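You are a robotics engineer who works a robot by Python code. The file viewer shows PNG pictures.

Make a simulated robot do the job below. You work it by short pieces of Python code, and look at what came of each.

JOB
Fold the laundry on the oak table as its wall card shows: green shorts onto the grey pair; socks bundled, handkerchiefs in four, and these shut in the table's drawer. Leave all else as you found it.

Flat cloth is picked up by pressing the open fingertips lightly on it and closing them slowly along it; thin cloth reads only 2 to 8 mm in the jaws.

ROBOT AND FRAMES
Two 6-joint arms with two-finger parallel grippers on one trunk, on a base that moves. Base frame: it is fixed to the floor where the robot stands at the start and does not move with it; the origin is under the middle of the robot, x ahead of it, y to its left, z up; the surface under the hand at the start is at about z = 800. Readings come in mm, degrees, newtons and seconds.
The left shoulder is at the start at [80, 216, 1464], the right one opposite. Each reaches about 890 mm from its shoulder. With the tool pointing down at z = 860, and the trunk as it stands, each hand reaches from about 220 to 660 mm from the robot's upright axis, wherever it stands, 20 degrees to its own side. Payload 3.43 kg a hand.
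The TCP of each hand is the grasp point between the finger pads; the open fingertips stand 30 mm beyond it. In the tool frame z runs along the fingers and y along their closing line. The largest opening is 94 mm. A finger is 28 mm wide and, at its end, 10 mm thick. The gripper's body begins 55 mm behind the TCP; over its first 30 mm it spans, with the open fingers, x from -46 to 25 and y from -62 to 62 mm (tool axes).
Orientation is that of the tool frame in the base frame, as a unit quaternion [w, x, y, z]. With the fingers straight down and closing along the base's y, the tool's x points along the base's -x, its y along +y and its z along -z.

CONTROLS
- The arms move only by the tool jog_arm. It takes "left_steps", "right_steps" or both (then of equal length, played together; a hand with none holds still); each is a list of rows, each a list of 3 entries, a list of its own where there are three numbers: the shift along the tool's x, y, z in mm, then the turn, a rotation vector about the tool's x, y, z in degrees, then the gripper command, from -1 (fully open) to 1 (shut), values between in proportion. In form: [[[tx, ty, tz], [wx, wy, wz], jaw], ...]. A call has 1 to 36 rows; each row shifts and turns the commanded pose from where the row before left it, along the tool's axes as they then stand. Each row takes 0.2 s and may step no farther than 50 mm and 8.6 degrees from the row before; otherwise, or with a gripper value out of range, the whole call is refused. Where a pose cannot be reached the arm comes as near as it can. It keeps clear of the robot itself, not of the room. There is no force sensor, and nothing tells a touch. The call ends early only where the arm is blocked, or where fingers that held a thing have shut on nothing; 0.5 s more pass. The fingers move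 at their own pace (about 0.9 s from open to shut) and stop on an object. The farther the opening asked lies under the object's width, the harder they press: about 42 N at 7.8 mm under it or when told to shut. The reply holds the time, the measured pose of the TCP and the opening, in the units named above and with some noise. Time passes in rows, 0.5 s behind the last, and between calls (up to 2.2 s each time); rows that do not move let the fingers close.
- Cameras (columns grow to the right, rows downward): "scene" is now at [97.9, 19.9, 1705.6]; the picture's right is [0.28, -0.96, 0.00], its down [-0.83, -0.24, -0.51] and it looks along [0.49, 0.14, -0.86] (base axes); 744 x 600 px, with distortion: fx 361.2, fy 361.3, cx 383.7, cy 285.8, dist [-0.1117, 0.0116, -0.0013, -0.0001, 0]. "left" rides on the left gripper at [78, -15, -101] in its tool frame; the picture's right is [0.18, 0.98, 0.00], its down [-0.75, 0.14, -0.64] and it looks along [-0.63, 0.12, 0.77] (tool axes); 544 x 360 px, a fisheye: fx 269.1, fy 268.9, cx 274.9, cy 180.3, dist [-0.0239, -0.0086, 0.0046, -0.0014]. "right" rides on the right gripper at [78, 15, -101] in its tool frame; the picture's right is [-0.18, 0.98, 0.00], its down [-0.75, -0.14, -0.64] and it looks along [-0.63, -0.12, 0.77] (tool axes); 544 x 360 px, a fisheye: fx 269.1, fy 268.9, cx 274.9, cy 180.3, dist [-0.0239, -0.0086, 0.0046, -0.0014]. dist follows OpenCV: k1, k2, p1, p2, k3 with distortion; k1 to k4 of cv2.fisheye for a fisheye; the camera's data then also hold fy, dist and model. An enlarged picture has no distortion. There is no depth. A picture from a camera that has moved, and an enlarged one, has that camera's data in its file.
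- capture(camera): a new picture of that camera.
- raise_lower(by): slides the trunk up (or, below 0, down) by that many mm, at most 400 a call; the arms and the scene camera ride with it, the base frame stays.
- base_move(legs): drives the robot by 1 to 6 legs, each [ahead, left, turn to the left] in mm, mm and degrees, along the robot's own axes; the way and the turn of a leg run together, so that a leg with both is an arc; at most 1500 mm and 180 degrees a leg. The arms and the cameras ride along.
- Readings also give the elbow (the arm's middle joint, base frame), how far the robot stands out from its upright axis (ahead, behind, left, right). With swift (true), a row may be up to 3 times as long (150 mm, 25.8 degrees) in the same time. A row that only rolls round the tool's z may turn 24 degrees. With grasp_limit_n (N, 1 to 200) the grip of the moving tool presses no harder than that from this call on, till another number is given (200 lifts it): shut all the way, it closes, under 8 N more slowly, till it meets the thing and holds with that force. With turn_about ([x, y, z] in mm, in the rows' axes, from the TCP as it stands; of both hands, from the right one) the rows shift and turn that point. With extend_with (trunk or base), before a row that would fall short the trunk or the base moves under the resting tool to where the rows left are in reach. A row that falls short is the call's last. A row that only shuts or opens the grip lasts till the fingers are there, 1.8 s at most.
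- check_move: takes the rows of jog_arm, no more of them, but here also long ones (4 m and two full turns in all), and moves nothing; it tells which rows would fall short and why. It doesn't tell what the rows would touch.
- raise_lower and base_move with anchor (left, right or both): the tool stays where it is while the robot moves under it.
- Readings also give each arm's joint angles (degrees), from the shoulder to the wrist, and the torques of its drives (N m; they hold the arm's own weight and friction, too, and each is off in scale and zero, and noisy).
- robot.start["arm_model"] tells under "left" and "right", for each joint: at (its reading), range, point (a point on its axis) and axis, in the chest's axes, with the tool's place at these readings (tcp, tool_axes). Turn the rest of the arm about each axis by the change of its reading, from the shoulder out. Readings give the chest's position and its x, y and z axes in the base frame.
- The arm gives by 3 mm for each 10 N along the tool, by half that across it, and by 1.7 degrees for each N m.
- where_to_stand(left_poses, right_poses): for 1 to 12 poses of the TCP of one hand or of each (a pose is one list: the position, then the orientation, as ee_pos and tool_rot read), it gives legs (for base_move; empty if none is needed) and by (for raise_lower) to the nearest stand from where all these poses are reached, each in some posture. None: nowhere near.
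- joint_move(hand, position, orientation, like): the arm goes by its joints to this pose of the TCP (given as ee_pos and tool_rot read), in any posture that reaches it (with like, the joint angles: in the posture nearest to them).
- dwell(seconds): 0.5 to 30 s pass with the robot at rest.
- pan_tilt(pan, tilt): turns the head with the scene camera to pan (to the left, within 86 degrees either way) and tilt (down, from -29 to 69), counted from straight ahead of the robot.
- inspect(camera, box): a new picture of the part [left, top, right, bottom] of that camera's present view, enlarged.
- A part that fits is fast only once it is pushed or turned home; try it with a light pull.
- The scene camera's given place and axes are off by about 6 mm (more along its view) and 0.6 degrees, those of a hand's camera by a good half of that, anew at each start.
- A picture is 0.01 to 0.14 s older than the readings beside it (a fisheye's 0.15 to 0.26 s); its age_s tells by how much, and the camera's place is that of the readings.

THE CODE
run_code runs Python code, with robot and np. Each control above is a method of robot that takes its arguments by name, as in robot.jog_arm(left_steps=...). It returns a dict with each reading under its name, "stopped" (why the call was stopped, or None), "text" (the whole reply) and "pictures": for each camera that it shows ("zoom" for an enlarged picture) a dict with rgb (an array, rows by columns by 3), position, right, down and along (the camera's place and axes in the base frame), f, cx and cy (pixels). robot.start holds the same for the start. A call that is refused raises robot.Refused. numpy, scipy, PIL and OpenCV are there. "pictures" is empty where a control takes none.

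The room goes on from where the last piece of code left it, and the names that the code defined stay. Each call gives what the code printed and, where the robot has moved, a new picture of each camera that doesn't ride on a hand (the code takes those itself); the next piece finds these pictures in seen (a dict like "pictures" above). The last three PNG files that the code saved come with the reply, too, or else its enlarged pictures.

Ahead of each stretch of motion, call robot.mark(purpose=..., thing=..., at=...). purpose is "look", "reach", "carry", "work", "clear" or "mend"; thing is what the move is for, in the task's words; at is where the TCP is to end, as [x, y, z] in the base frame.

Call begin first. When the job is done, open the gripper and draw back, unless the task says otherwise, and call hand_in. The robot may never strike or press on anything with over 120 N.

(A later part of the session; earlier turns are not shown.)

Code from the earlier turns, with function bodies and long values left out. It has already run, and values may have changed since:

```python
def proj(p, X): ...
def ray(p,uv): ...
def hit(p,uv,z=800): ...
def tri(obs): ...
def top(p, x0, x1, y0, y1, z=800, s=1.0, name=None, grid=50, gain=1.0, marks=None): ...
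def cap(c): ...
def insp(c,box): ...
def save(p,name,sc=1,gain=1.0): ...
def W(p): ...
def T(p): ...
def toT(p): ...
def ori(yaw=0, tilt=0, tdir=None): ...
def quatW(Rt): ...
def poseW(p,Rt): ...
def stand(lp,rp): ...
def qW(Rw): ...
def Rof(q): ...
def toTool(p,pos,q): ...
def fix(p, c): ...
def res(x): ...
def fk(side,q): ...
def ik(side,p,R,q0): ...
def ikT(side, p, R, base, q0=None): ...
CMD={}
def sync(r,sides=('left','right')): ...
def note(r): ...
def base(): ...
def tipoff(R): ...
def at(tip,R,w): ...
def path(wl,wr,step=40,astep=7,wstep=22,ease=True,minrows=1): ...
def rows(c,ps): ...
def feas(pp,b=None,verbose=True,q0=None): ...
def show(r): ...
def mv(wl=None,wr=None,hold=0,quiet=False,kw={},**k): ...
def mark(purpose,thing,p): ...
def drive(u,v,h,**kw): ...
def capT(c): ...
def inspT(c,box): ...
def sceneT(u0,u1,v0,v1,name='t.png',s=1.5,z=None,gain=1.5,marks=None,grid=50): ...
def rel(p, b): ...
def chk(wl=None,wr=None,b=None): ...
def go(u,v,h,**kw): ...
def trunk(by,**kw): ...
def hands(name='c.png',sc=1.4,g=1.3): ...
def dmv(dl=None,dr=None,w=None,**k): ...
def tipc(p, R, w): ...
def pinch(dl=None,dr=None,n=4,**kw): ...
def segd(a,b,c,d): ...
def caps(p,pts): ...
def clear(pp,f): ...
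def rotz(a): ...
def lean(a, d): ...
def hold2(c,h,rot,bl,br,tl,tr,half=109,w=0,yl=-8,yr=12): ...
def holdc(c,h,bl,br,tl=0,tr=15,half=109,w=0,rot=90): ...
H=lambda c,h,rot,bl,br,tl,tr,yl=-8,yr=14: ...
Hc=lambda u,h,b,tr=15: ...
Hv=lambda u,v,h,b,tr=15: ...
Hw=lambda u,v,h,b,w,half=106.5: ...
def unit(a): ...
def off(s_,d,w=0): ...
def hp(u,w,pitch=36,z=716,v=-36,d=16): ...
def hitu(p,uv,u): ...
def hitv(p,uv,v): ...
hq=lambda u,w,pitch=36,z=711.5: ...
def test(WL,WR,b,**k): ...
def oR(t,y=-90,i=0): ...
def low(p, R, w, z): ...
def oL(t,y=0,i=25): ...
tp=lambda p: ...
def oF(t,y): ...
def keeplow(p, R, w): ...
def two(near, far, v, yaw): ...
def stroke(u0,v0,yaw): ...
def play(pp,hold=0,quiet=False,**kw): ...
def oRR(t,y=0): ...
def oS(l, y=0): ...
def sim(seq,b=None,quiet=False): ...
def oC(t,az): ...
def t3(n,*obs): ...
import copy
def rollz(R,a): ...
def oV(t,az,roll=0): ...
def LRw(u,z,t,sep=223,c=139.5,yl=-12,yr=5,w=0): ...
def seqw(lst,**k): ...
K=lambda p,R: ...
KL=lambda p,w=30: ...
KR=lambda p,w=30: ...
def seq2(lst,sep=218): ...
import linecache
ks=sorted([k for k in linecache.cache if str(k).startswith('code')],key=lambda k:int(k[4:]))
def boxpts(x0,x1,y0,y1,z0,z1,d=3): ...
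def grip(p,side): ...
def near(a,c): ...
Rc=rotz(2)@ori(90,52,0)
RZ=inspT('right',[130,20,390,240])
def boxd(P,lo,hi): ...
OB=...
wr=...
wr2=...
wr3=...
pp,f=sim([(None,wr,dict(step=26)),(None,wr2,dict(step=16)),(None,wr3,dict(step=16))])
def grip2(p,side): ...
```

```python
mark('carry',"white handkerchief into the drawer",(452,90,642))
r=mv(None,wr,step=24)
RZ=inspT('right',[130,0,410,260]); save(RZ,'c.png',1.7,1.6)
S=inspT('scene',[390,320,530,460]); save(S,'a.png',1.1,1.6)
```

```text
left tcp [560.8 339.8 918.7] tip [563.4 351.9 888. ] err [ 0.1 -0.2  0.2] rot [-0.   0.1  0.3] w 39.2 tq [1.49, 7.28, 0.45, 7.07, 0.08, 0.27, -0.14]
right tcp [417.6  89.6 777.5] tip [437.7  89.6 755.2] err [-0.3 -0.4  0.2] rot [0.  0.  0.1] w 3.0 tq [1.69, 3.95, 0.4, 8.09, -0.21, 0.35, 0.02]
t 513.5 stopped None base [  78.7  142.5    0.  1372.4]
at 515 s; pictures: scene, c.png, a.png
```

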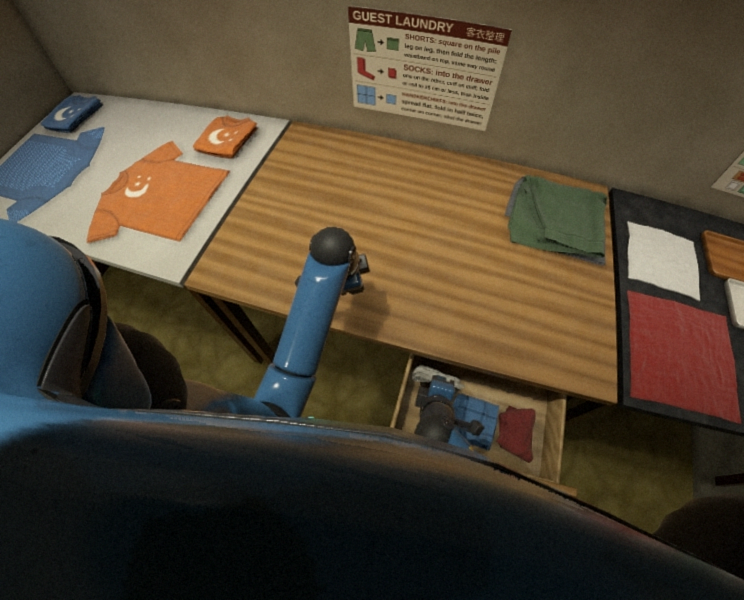

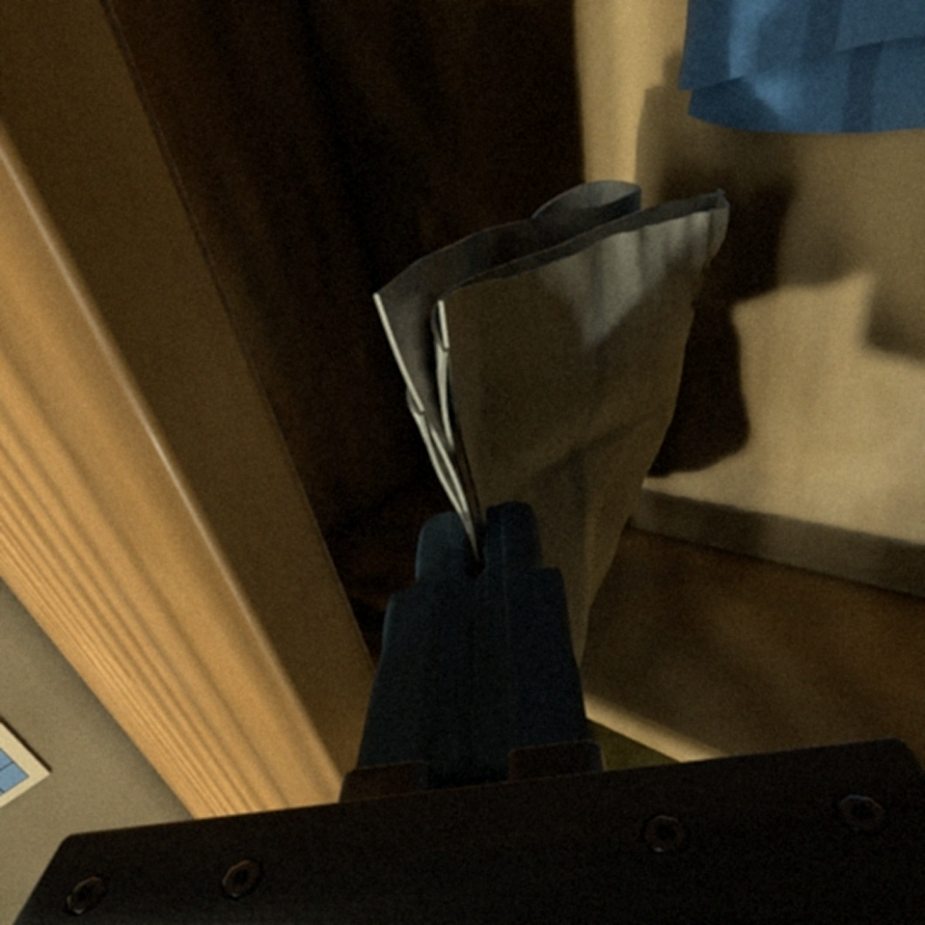

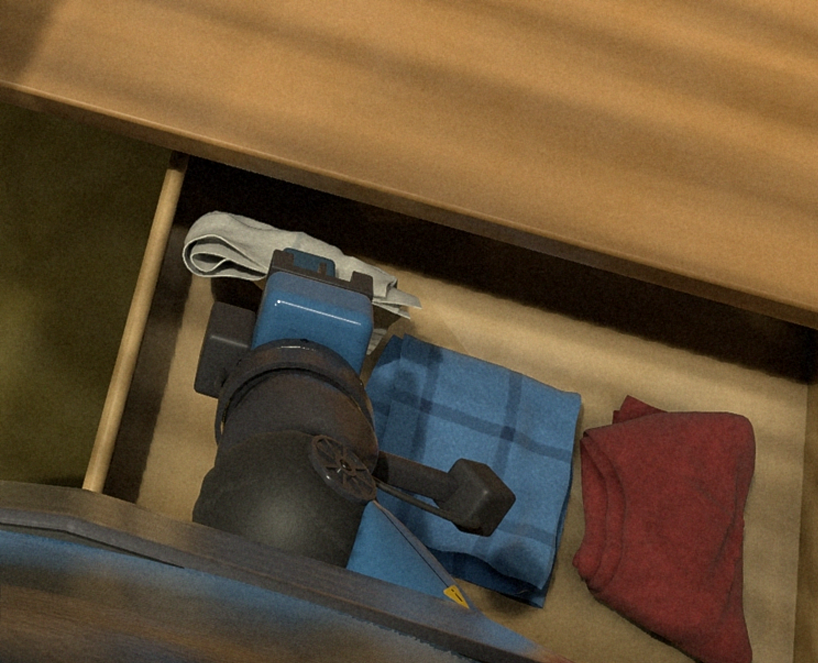

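```python
tip=tp(CMD['right'])
for n,px in (('low half corner',(722,195)),('upper half corner',(635,188)),('raw',(378,296))):
    o=[]
    for z in (640,650,660,680,750,770):
        P=hit(RZ,np.array([px])/1.7,z)[0]; o.append((np.round(P).tolist(),round(np.linalg.norm(P-tip))))
    print(n,o)
OB={'table':((477,-320,772),(1200,800,800)),'front':((258,-250,620),(276,193,770)),'fwall':((276,-236,620),(287,175,730)),'lwall':((276,162,620),(620,175,730))}
wr2=[tipc((484,93,745),oC(50,0),0),tipc((480,94,730),oC(49,0),0),tipc((445,94,712),oC(40,0),0),tipc((418,94,690),oC(31,0),0),tipc((414,94,664),oC(28,0),0),tipc((420,94,642),oC(28,0),0)]
wr3=[keeplow((420,94,642),oC(28,0),24),keeplow((402,94,643),oC(22,0),26),keeplow((392,94,660),oC(18,0),28),keeplow((395,85,735),oC(18,0),30)]
pp,f=sim([(None,wr2,dict(step=14)),(None,wr3,dict(step=14))])
for n,(lo,hi) in OB.items(): print(n,[int(boxd(grip2(p,'right'),lo,hi)) for p in pp['right']])
```

```text
low half corner [([440.0, 39.0, 640.0], 126), ([435.0, 37.0, 650.0], 118), ([430.0, 36.0, 660.0], 110), ([420.0, 33.0, 680.0], 96), ([386.0, 23.0, 750.0], 85), ([376.0, 21.0, 770.0], 94)]
upper half corner [([467.0, 34.0, 640.0], 131), ([461.0, 33.0, 650.0], 122), ([455.0, 32.0, 660.0], 113), ([443.0, 30.0, 680.0], 96), ([399.0, 21.0, 750.0], 79), ([386.0, 19.0, 770.0], 89)]
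raw [([603.0, 63.0, 640.0], 203), ([590.0, 60.0, 650.0], 187), ([577.0, 58.0, 660.0], 172), ([551.0, 53.0, 680.0], 141), ([462.0, 35.0, 750.0], 60), ([436.0, 29.0, 770.0], 62)]
left 24 err 0.0 bad [] qmin [ -3.  -0. 116.  -1. -98. -57.] qmax [ -3.  -0. 116.  -1. -98. -57.] dq 0.0 elbz 1010 camz 1003
right 24 err 0.0 bad [] qmin [-51. -21.  80. -50. -74. -46.] qmax [-42. -13. 105. -12. -48. -14.] dq 5.5 elbz 1011 camz 758
clearance [184, 187, 188, 191, 198, 199, 197, 195, 195, 197, 202, 208, 215, 219, 220, 217, 211, 203, 196, 191, 186, 183, 180, 180] (1, 1)
every row is in reach [ 0  1  2  3  4  5  6  7  8  9 10 11 12 13 14 15 16 17 18 19 20 21 22 23]
table [22, 9, 0, 0, 13, 24, 38, 43, 48, 49, 49, 48, 48, 49, 41, 38, 43, 39, 38, 38, 38, 41, 46, 44]
front [56, 70, 76, 69, 58, 56, 50, 43, 33, 29, 28, 25, 22, 22, 30, 36, 35, 34, 34, 36, 41, 46, 52, 57]
fwall [73, 81, 83, 80, 71, 63, 53, 44, 35, 29, 23, 18, 21, 24, 32, 32, 25, 30, 34, 40, 49, 60, 73, 80]
lwall [51, 45, 38, 31, 23, 23, 23, 23, 22, 21, 21, 21, 21, 21, 22, 21, 22, 22, 24, 32, 44, 57, 61, 63]
at 515 s; pictures: scene
```

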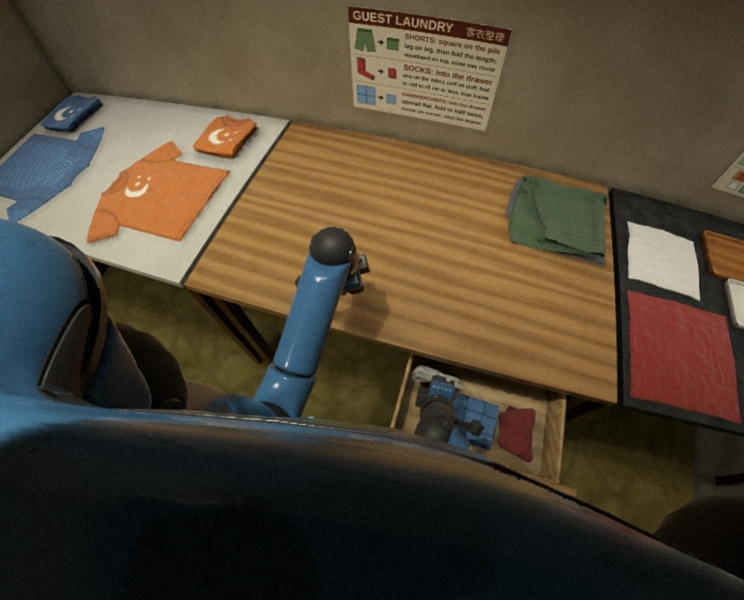

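```python
wrA=[tipc((462,92,747),oC(54,0),0),tipc((486,94,741),oC(61,0),0)]
wr2=[tipc((468,94,730),oC(53,0),0),tipc((440,94,713),oC(41,0),0),tipc((413,94,688),oC(31,0),0),tipc((401,94,662),oC(26,0),0),tipc((404,94,643),oC(25,0),0)]
wr3=[keeplow((404,94,642),oC(25,0),22),keeplow((386,94,642),oC(19,0),22),keeplow((378,94,660),oC(15,0),24),keeplow((385,85,735),oC(15,0),30)]
pp,f=sim([(None,wrA,dict(step=14)),(None,wr2,dict(step=14)),(None,wr3,dict(step=14))])
for n,(lo,hi) in OB.items(): print(n,[int(boxd(grip2(p,'right'),lo,hi)) for p in pp['right']])
```

```text
left 25 err 0.0 bad [] qmin [ -3.  -0. 116.  -1. -98. -57.] qmax [ -3.  -0. 116.  -1. -98. -57.] dq 0.0 elbz 1010 camz 1003
right 25 err 0.0 bad [] qmin [-55. -22.  82. -71. -76. -47.] qmax [-41. -14. 105. -10. -48.   7.] dq 9.8 elbz 1012 camz 762
clearance [184, 190, 197, 203, 204, 204, 199, 195, 193, 194, 195, 199, 204, 211, 215, 216, 213, 209, 201, 194, 189, 185, 181, 180, 179] (1, 1)
every row is in reach [ 0  1  2  3  4  5  6  7  8  9 10 11 12 13 14 15 16 17 18 19 20 21 22 23
 24]
table [28, 21, 16, 8, 6, 12, 25, 39, 49, 52, 54, 57, 58, 58, 58, 50, 50, 55, 50, 49, 49, 47, 48, 51, 53]
front [47, 51, 42, 33, 28, 33, 39, 41, 39, 31, 25, 20, 18, 17, 17, 25, 29, 23, 23, 24, 27, 32, 38, 48, 54]
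fwall [64, 58, 58, 64, 61, 62, 53, 46, 40, 32, 25, 16, 10, 9, 12, 19, 18, 14, 20, 24, 34, 46, 59, 73, 79]
lwall [46, 34, 26, 22, 21, 21, 22, 22, 22, 22, 21, 21, 21, 21, 21, 22, 21, 21, 22, 26, 35, 47, 58, 61, 63]
at 515 s; pictures: scene
```

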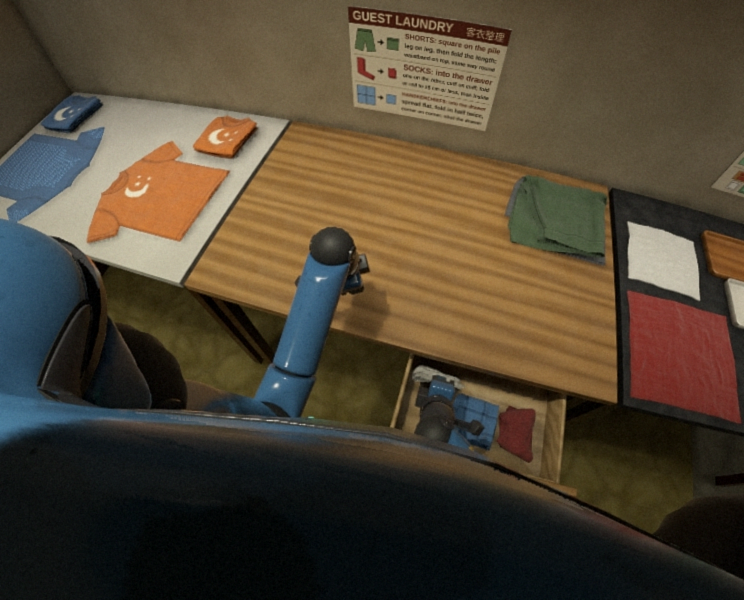

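```python
r=mv(None,wrA,step=13)
RZ=inspT('right',[130,0,430,260]); save(RZ,'c.png',1.7,2.6)
tip=tp(CMD['right'])
```

```text
left tcp [561.1 340.  918.5] tip [563.7 352.1 887.8] err [ 0.3 -0.  -0. ] rot [-0.   0.1  0.2] w 39.2 tq [1.81, 7.16, 0.63, 6.97, 0.06, 0.3, -0.13]
right tcp [459.6  93.5 755.5] tip [485.8  93.5 741. ] err [-0.2 -0.5 -0. ] rot [0.2 0.2 0.1] w 3.0 tq [0.95, 4.8, 0.31, 6.89, -0.51, 0.0, -0.03]
t 516.2 stopped None base [  79.   142.7    0.  1372.4]
at 516 s; pictures: scene, c.png
```

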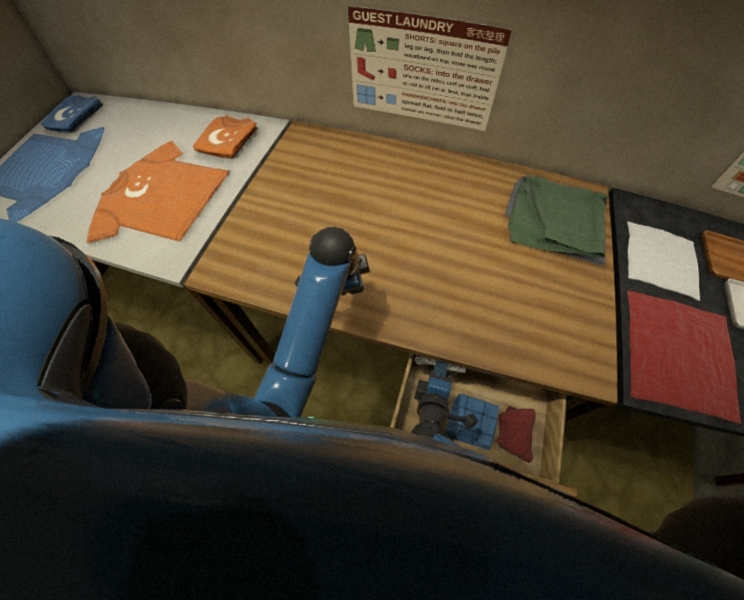

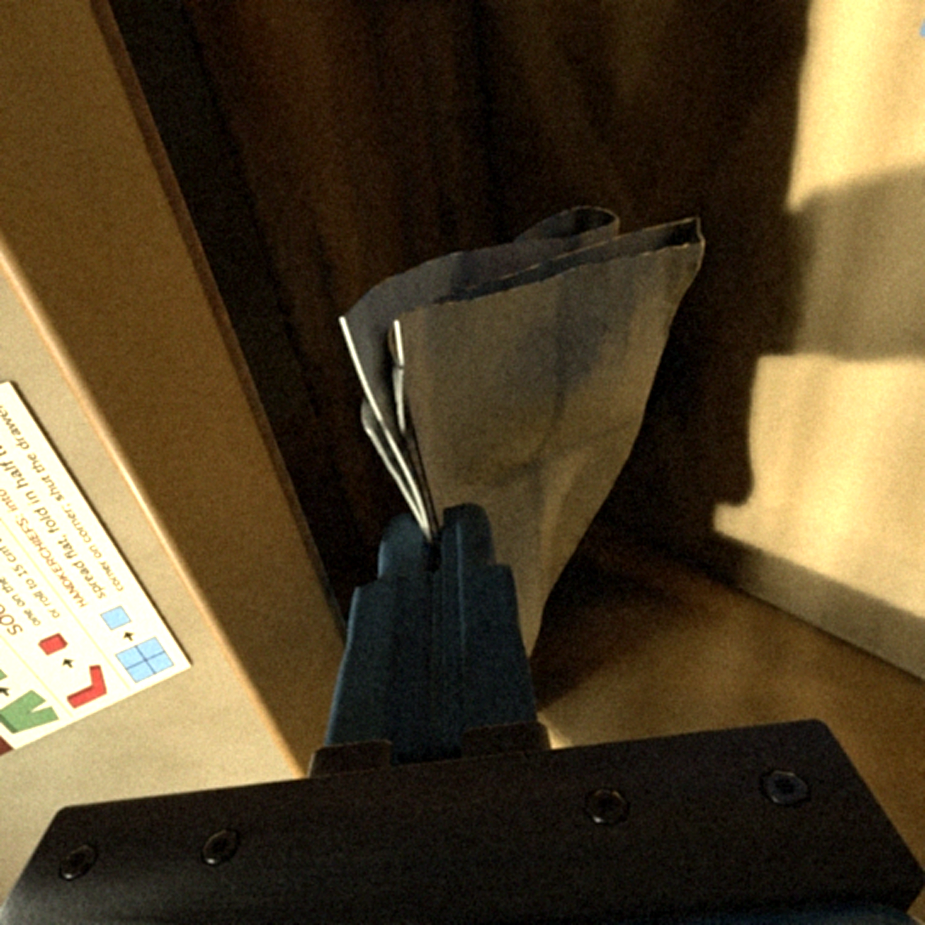

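```python
for n,px in (('low half corner',(698,218)),('upper half corner',(615,215))):
    print(n,[(np.round(hit(RZ,np.array([px])/1.7,z)[0]).tolist(),round(np.linalg.norm(hit(RZ,np.array([px])/1.7,z)[0]-tip))) for z in (632,642,652)])
wr2=[tipc((472,94,727),oC(54,0),0),tipc((448,94,708),oC(43,0),0),tipc((424,94,684),oC(33,0),0),tipc((411,94,660),oC(28,0),0),tipc((410,94,643),oC(27,0),0)]
pp=path(None,wr2,step=13)
for n,(lo,hi) in OB.items(): print(n,min(int(boxd(grip2(p,'right'),lo,hi)) for p in pp['right']))
r=mv(None,wr2,step=13)
RZ=inspT('right',[60,0,400,280]); save(RZ,'c.png',1.7,2.2)
S=inspT('scene',[390,320,530,460]); save(S,'a.png',1.1,1.8)
```

```text
low half corner [([509.0, 42.0, 632.0], 123), ([500.0, 40.0, 642.0], 114), ([491.0, 38.0, 652.0], 105)]
upper half corner [([544.0, 40.0, 632.0], 135), ([532.0, 38.0, 642.0], 123), ([521.0, 37.0, 652.0], 112)]
table 13
front 16
fwall 15
lwall 21
left tcp [560.8 339.8 918.6] tip [563.4 351.9 887.9] err [ 0.1 -0.2  0.1] rot [-0.   0.1  0.3] w 39.2 tq [1.71, 7.57, 0.29, 7.27, 0.08, 0.29, -0.15]
right tcp [396.1  93.5 669.6] tip [409.7  93.5 642.9] err [-0.3 -0.5 -0.1] rot [ 0.2 -0.2 -0. ] w 3.0 tq [1.29, 5.0, 0.05, 6.61, 0.0, 0.44, 0.09]
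t 518.8 stopped None base [  78.7  142.6    0.  1372.4]
at 519 s; pictures: scene, c.png, a.png
```

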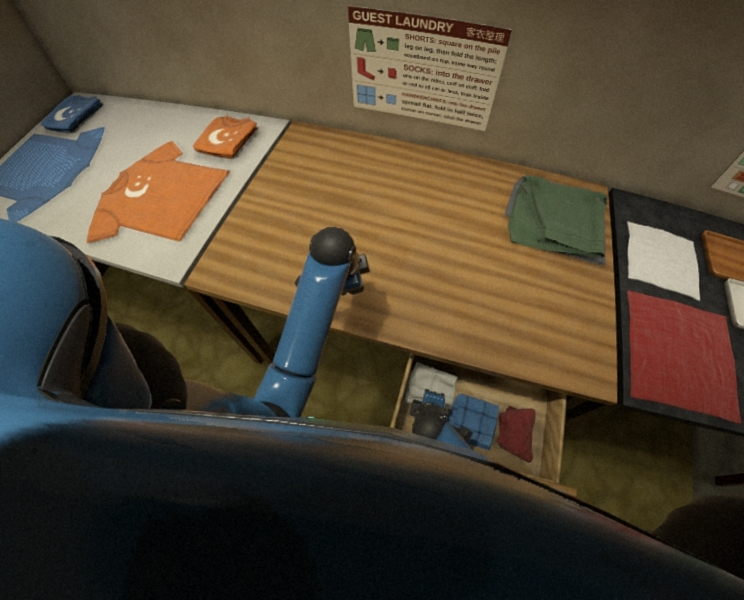

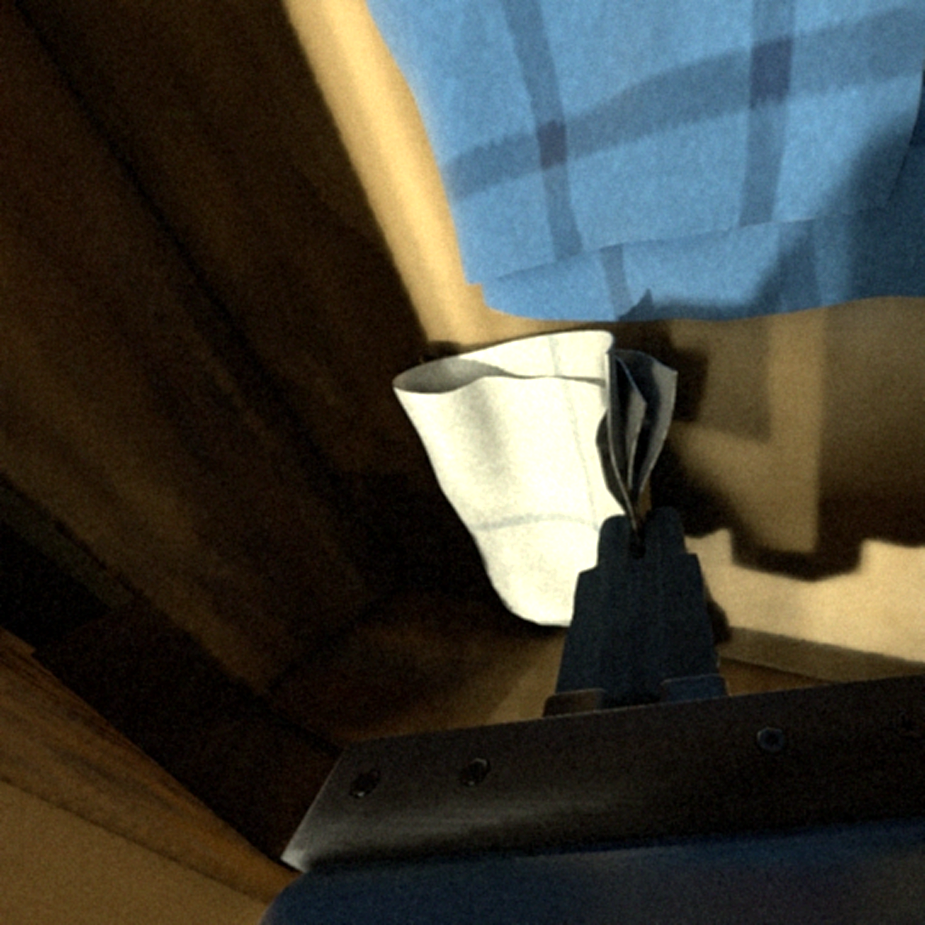

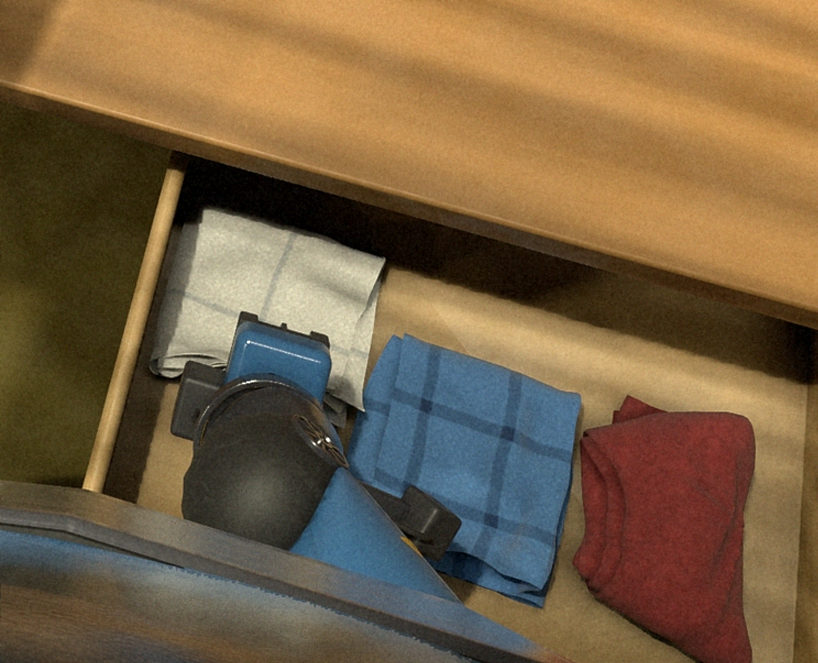

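```python
wr3=[keeplow((409,94,639.5),oC(27,0),22),keeplow((388,94,639.5),oC(19,0),22),keeplow((373,94,641),oC(14,0),22),keeplow((372,92,668),oC(13,0),24),keeplow((380,70,760),oC(16,0),30),keeplow((385,40,815),oC(20,0),30)]
kw=dict(step=[6,10,10,14,30,30],wstep=10)
pp,f=sim([(None,wr3,kw)])
cl={n:min(int(boxd(grip2(p,'right'),lo,hi)) for p in pp['right']) for n,(lo,hi) in OB.items()}; print(cl)
```

```text
left 14 err 0.0 bad [] qmin [ -3.  -0. 116.  -1. -98. -57.] qmax [ -3.  -0. 116.  -1. -98. -57.] dq 0.0 elbz 1010 camz 1003
right 14 err 0.0 bad [] qmin [-48. -26.  81. -26. -82. -55.] qmax [-35. -14. 124. -10. -51. -28.] dq 6.7 elbz 1012 camz 760
clearance [217, 218, 218, 215, 212, 210, 205, 198, 190, 186, 186, 190, 202, 209] (1, 1)
every row is in reach [ 0  1  2  3  4  5  6  7  8  9 10 11 12 13]
{'table': 47, 'front': 19, 'fwall': 11, 'lwall': 21}
at 519 s; pictures: scene
```

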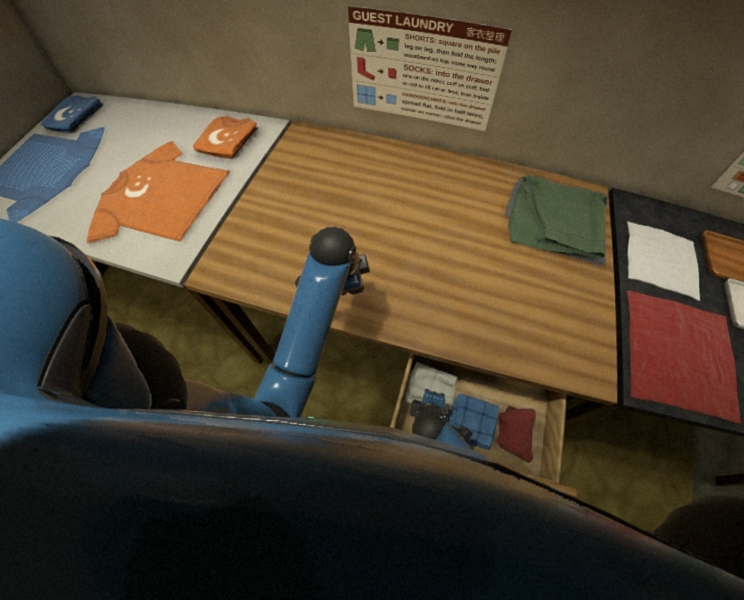

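```python
mark('clear',"white handkerchief",(385,40,815))
r=mv(None,wr3,**kw)
RZ=inspT('right',[100,0,440,280]); save(RZ,'c.png',1.7,1.8)
S=inspT('scene',[390,320,560,480]); save(S,'a.png',1.3,1.8)
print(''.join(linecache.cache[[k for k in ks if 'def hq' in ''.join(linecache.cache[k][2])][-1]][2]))
```

```text
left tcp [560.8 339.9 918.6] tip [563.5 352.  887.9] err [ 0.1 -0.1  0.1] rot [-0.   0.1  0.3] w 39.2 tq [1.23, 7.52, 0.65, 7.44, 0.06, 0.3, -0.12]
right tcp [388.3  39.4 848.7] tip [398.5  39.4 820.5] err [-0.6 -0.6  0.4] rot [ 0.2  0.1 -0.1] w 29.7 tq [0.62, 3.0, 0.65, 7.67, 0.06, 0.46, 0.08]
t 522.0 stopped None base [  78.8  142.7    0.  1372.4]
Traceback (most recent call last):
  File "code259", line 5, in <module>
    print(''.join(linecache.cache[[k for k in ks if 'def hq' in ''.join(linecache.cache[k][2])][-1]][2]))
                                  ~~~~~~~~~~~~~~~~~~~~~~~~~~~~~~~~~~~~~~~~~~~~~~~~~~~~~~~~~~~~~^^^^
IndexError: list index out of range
at 522 s; pictures: scene, c.png, a.png
```

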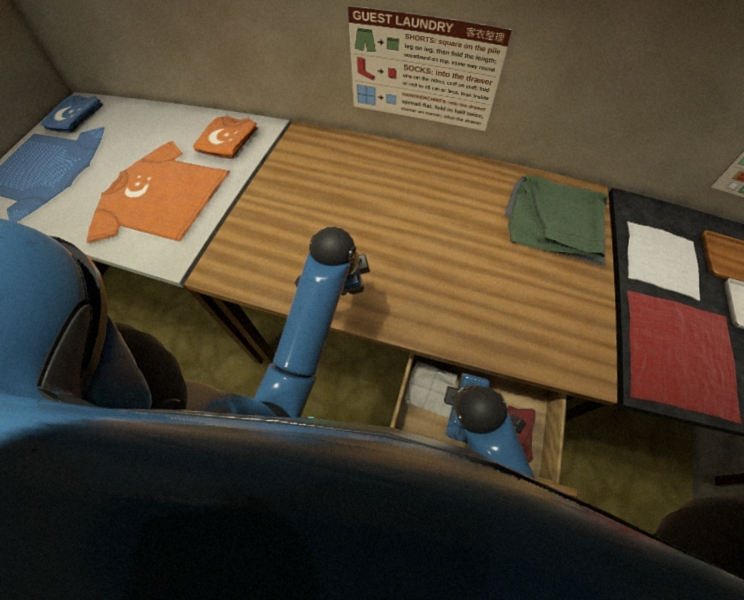

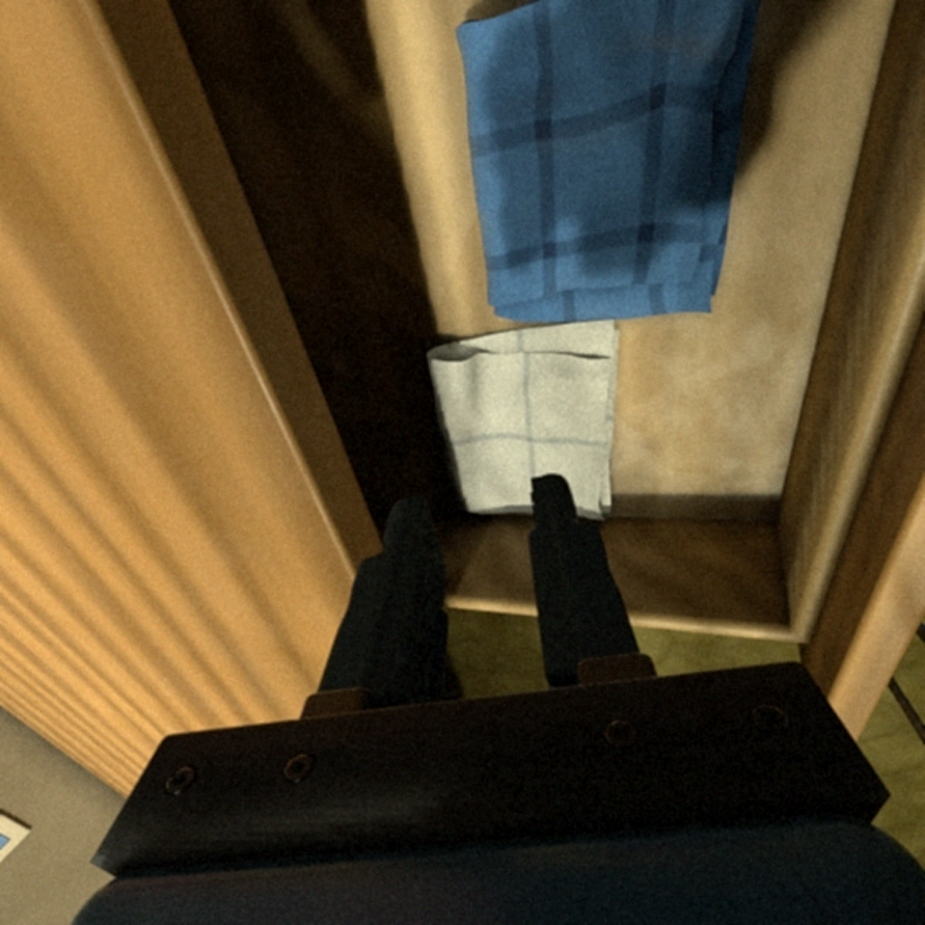

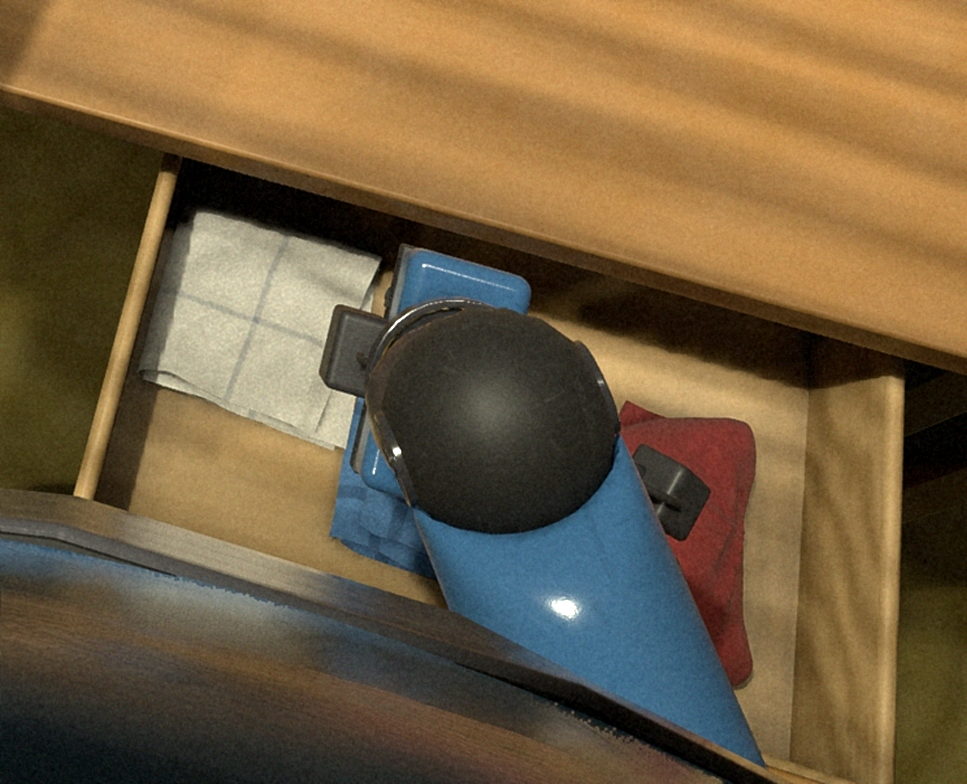

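```python
a=hq(219,30,70); print(np.round(a[0]),np.round(a[1],2),np.round(tp(a)))
bb=[a[0]-a[1][:,2]*55,a[1],30]
b=(10,178,0,1372.4)
sv=copy.deepcopy(CMD)
d=np.array([10-78.8,178-142.7,0])
for s in CMD: CMD[s][0]=CMD[s][0]+d
w1=[tipc((270,10,830),ori(45,20,0),30),tipc((215,-30,800),ori(5,20,0),30),bb,a]
try:
    pp=path(None,w1,step=[30,30,20,12]); f=feas({'left':[CMD['left']]*len(pp['right']),'right':pp['right']},b)
    print(np.round([tp(p) for p in pp['right']]))
    print([int(boxd(grip2(p,'right'),*OB['front'])) for p in pp['right']])
    CMD['right']=a
    p2=path(None,[hq(245,0,65),hq(285,0,59),hq(340,0,50),hq(420,0,36),hq(482,0,36)],step=22); f=feas({'left':[CMD['left']]*len(p2['right']),'right':p2['right']},b)
    print([int(boxd(grip2(p,'right'),*OB['table'])) for p in p2['right']])
finally:
    CMD.update(sv)
```

```text
[214. -37. 725.] [[-0.   -0.94  0.34]
 [-1.    0.    0.  ]
 [-0.   -0.34 -0.94]] [224. -37. 696.]
left 30 err 0.0 bad [] qmin [ -3.  -0. 116.  -1. -98. -57.] qmax [ -3.  -0. 116.  -1. -98. -57.] dq 0.0 elbz 1010 camz 1003
right 30 err 0.0 bad [] qmin [-35. -51. 109. -11. -82. -89.] qmax [ -1. -27. 134.  -0. -46.   4.] dq 8.2 elbz 1032 camz 820
[[326.  69. 822.]
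 [316.  58. 826.]
 [307.  47. 828.]
 [298.  37. 829.]
 [288.  27. 830.]
 [279.  18. 830.]
 [270.  10. 830.]
 [259.   1. 828.]
 [247.  -8. 824.]
 [235. -16. 817.]
 [225. -23. 810.]
 [217. -28. 804.]
 [215. -30. 799.]
 [213. -31. 794.]
 [212. -32. 790.]
 [211. -33. 787.]
 [209. -34. 783.]
 [209. -35. 780.]
 [208. -35. 776.]
 [207. -36. 773.]
 [207. -36. 769.]
 [206. -37. 764.]
 [206. -37. 759.]
 [206. -37. 754.]
 [206. -37. 747.]
 [207. -37. 739.]
 [211. -37. 728.]
 [216. -37. 716.]
 [222. -37. 703.]
 [224. -37. 696.]]
[50, 48, 48, 49, 49, 50, 52, 54, 54, 52, 49, 46, 44, 40, 37, 35, 32, 30, 28, 27, 25, 25, 26, 27, 28, 27, 23, 18, 12, 10]
left 13 err 0.0 bad [] qmin [ -3.  -0. 116.  -1. -98. -57.] qmax [ -3.  -0. 116.  -1. -98. -57.] dq 0.0 elbz 1010 camz 1003
right 13 err 0.0 bad [] qmin [ -1. -42.  78.  -2. -44. -89.] qmax [ -0. -14. 108.  -0.  -8. -88.] dq 5.1 elbz 1012 camz 779
[217, 203, 185, 168, 151, 135, 117, 97, 79, 62, 47, 25, 14]
at 522 s; pictures: none, as the robot has not moved
```

```python
mark('reach',"the table's drawer, handle",(214,-37,725))
go(10,178,0)
R20=ori(90,20,0)
w1=[tipc((262,10,822),R20,30),tipc((212,-32,790),R20,30),bb]
_=sim([(None,w1,dict(step=[34,28,20]))])
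r=mv(None,w1,step=[34,28,20])
RZ=inspT('right',[130,0,410,260]); save(RZ,'c.png',1.6,2.0)
Z=sceneT(180,540,-270,210,s=2.0,z=712,gain=1.8,grid=20,name='a.png')
```

```text
left tcp [489.7 375.8 919. ] tip [492.2 387.9 888.3] err [0. 0. 0.] rot [0. 0. 0.] w 39.2 tq [1.87, 7.54, 0.32, 7.2, 0.08, 0.36, -0.15]
right tcp [317.4  75.2 848.7] tip [327.6  74.8 820.5] err [0. 0. 0.] rot [0. 0. 0.] w 29.7 tq [0.92, 2.59, 0.19, 8.03, 0.01, 0.56, 0.1]
t 523.7 stopped None base [   7.2  178.4    0.  1372.4]
left 9 err 0.0 bad [] qmin [ -3.   0. 115.  -1. -98. -57.] qmax [ -3.   0. 115.  -1. -98. -57.] dq 0.0 elbz 1010 camz 1003
right 9 err 0.0 bad [] qmin [-34. -51. 120. -11. -81. -89.] qmax [ -1. -29. 133.  -0. -51. -56.] dq 9.5 elbz 1037 camz 871
clearance [223, 247, 269, 287, 303, 314, 315, 315, 315] (1, 1)
every row is in reach [0 1 2 3 4 5 6 7 8]
left tcp [491.  375.3 918.6] tip [493.5 387.4 887.9] err [ 1.3 -0.5 -0.4] rot [0. 0. 0.] w 39.2 tq [1.85, 7.02, 0.71, 6.99, 0.1, 0.29, -0.2]
right tcp [196.  -37.3 776.4] tip [206.2 -37.3 748.2] err [ 0.6 -0.3  0.1] rot [ 0.1  0.1 -0.2] w 29.7 tq [0.54, -4.86, 0.08, 7.79, 0.28, 0.46, 0.07]
t 526.0 stopped None base [   8.7  177.8    0.  1372.4]
at 526 s; pictures: scene, c.png, a.png
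```

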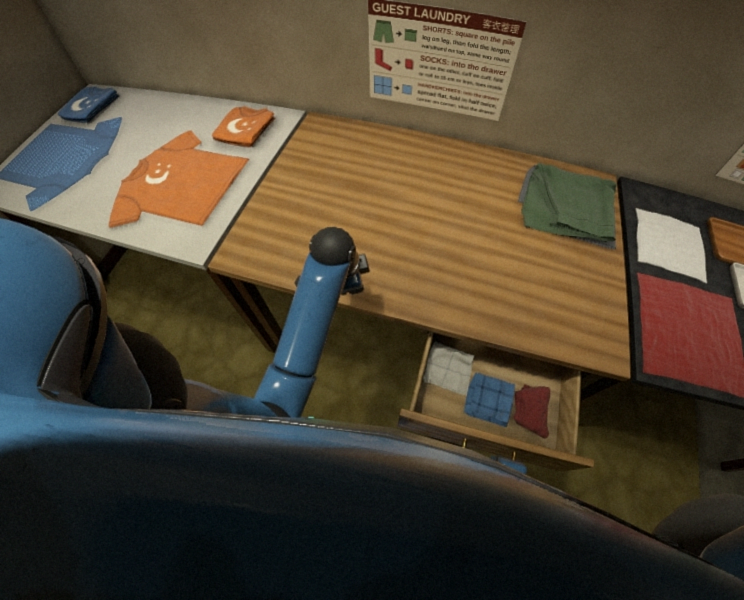

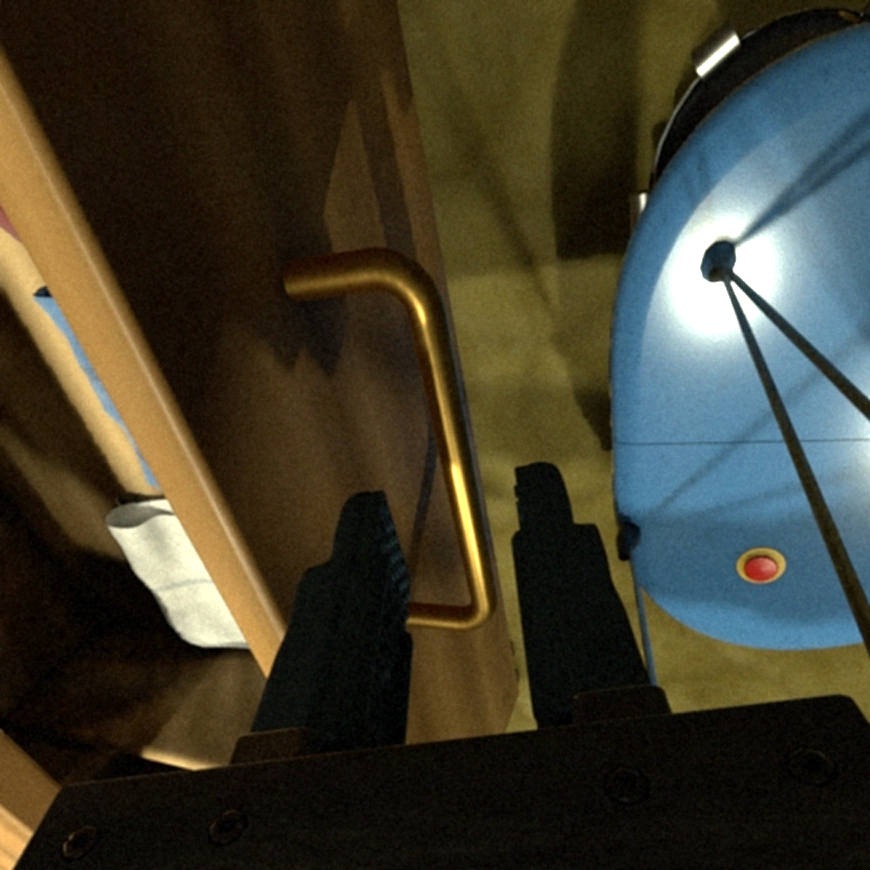

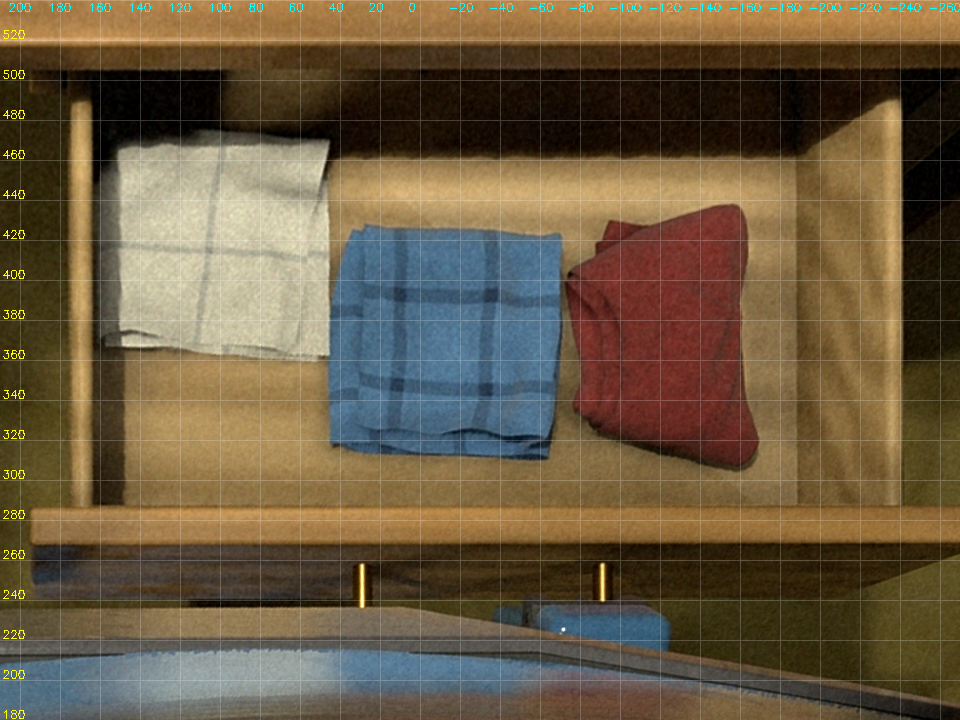

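```python
print([np.round(hit(RZ,np.array(px)/1.6,711.5)[0],1).tolist() for px in ((432,350),(453,450),(475,560),(290,283))])
C=inspT('scene',[360,0,535,125]); save(C,'a.png',1.4,1.2)
D=inspT('scene',[415,330,565,450]); save(D,'b.png',1.4,1.9)
```

```text
[[221.9, -68.9, 711.5], [221.7, -39.4, 711.5], [221.8, 1.7, 711.5], [260.0, -89.6, 711.5]]
at 526 s; pictures: a.png, b.png
```

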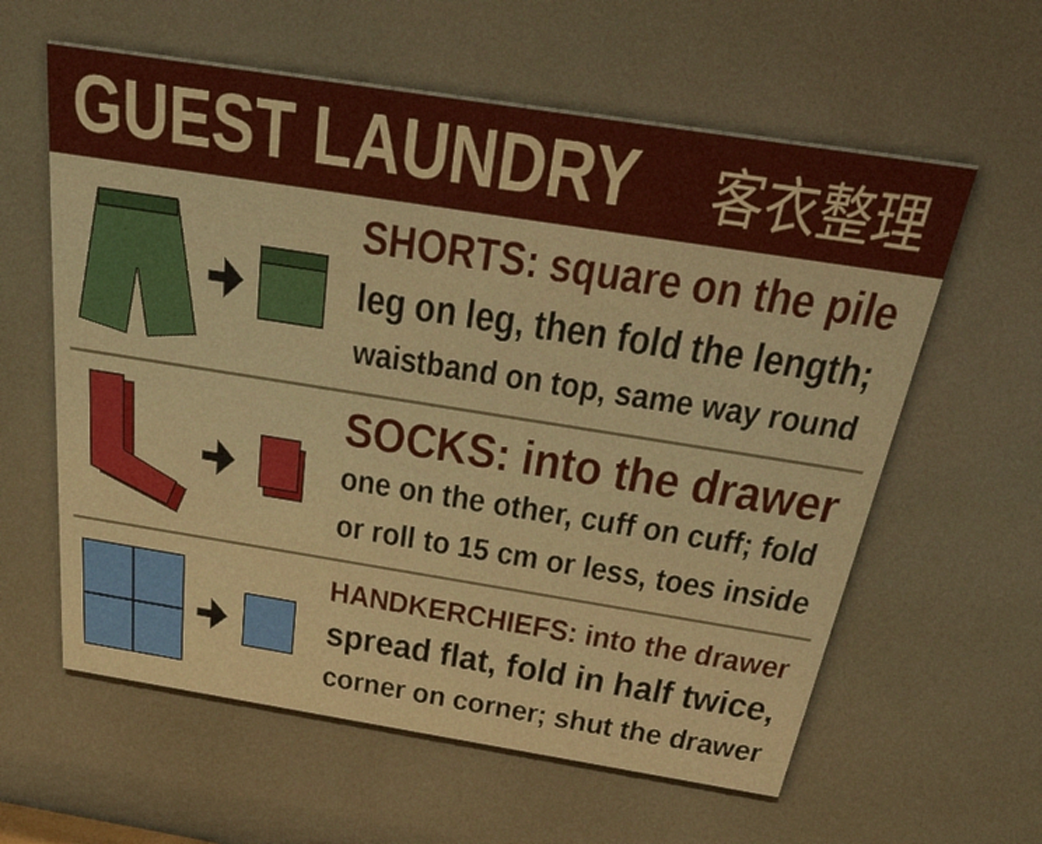

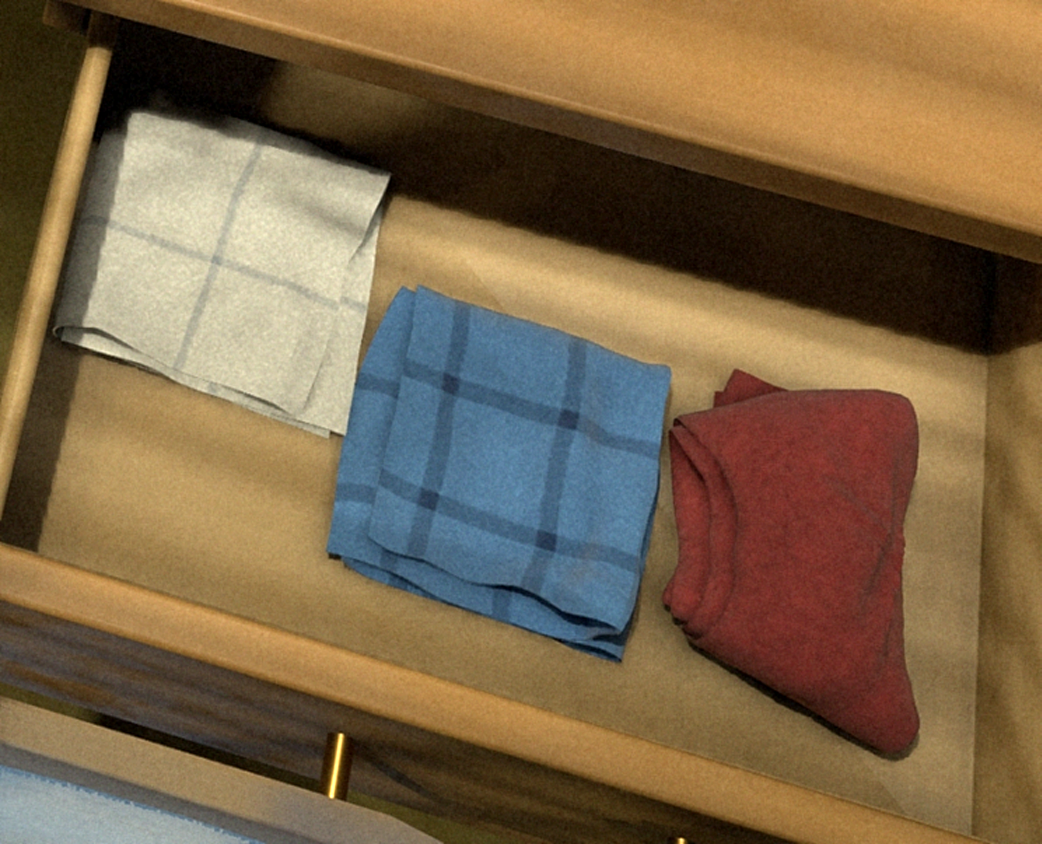

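```python
mv(None,[hq(221.5,30,70)],step=14,quiet=True)
r=mv(None,[hq(221.5,0,70)],wstep=40,ease=False,hold=1)
print(r['right_gripper_width'])
wp=[hq(245,0,66),hq(285,0,59),hq(340,0,50),hq(420,0,36),hq(476,0,36)]
if r['right_gripper_width']>4:
    _=sim([(None,wp,dict(step=[12,17,20,20,14]))])
    mark('work',"the table's drawer: push shut",hq(484,0,36)[0])
    r=mv(None,wp,step=[12,17,20,20,14])
RZ=inspT('right',[130,0,410,260]); save(RZ,'c.png',1.6,2.0)
```

```text
left tcp [491.1 375.1 918.6] tip [493.7 387.2 887.9] err [ 1.5 -0.8 -0.4] rot [0. 0. 0.] w 39.2 tq [1.76, 7.45, 0.5, 7.2, 0.09, 0.31, -0.19]
right tcp [216.8 -37.2 723.8] tip [227.1 -37.2 695.6] err [ 0.1 -0.2 -0.9] rot [0.  0.1 0.3] w 9.7 tq [1.13, -2.73, 0.38, 7.63, 0.6, 0.73, 0.37]
t 528.8 stopped None base [   9.   177.4    0.  1372.4]
9.7
left 16 err 0.0 bad [] qmin [ -3.  -0. 116.  -1. -98. -57.] qmax [ -3.  -0. 116.  -1. -98. -57.] dq 0.0 elbz 1010 camz 1003
right 16 err 0.0 bad [] qmin [ -1. -42.  79.  -3. -45. -89.] qmax [ -0. -15. 108.  -1.  -8. -87.] dq 4.7 elbz 1013 camz 779
clearance [315, 315, 315, 315, 315, 315, 315, 315, 315, 315, 315, 315, 315, 315, 315, 315] (0, 0)
every row is in reach [ 0  1  2  3  4  5  6  7  8  9 10 11 12 13 14 15]
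left tcp [490.4 374.6 919.2] tip [492.9 386.7 888.5] err [ 0.7 -1.2  0.2] rot [0. 0. 0.] w 39.2 tq [2.02, 7.77, 0.66, 7.14, 0.06, 0.24, -0.16]
right tcp [459.9 -37.7 717.7] tip [484.2 -37.7 700.1] err [-4.7 -0.7 -2. ] rot [-0.2  0.5 -0. ] w 9.7 tq [-0.9, 12.12, 0.38, 10.16, 0.47, 2.58, 0.25]
t 532.3 stopped None base [   7.9  176.8    0.  1372.4]
at 532 s; pictures: scene, c.png
```

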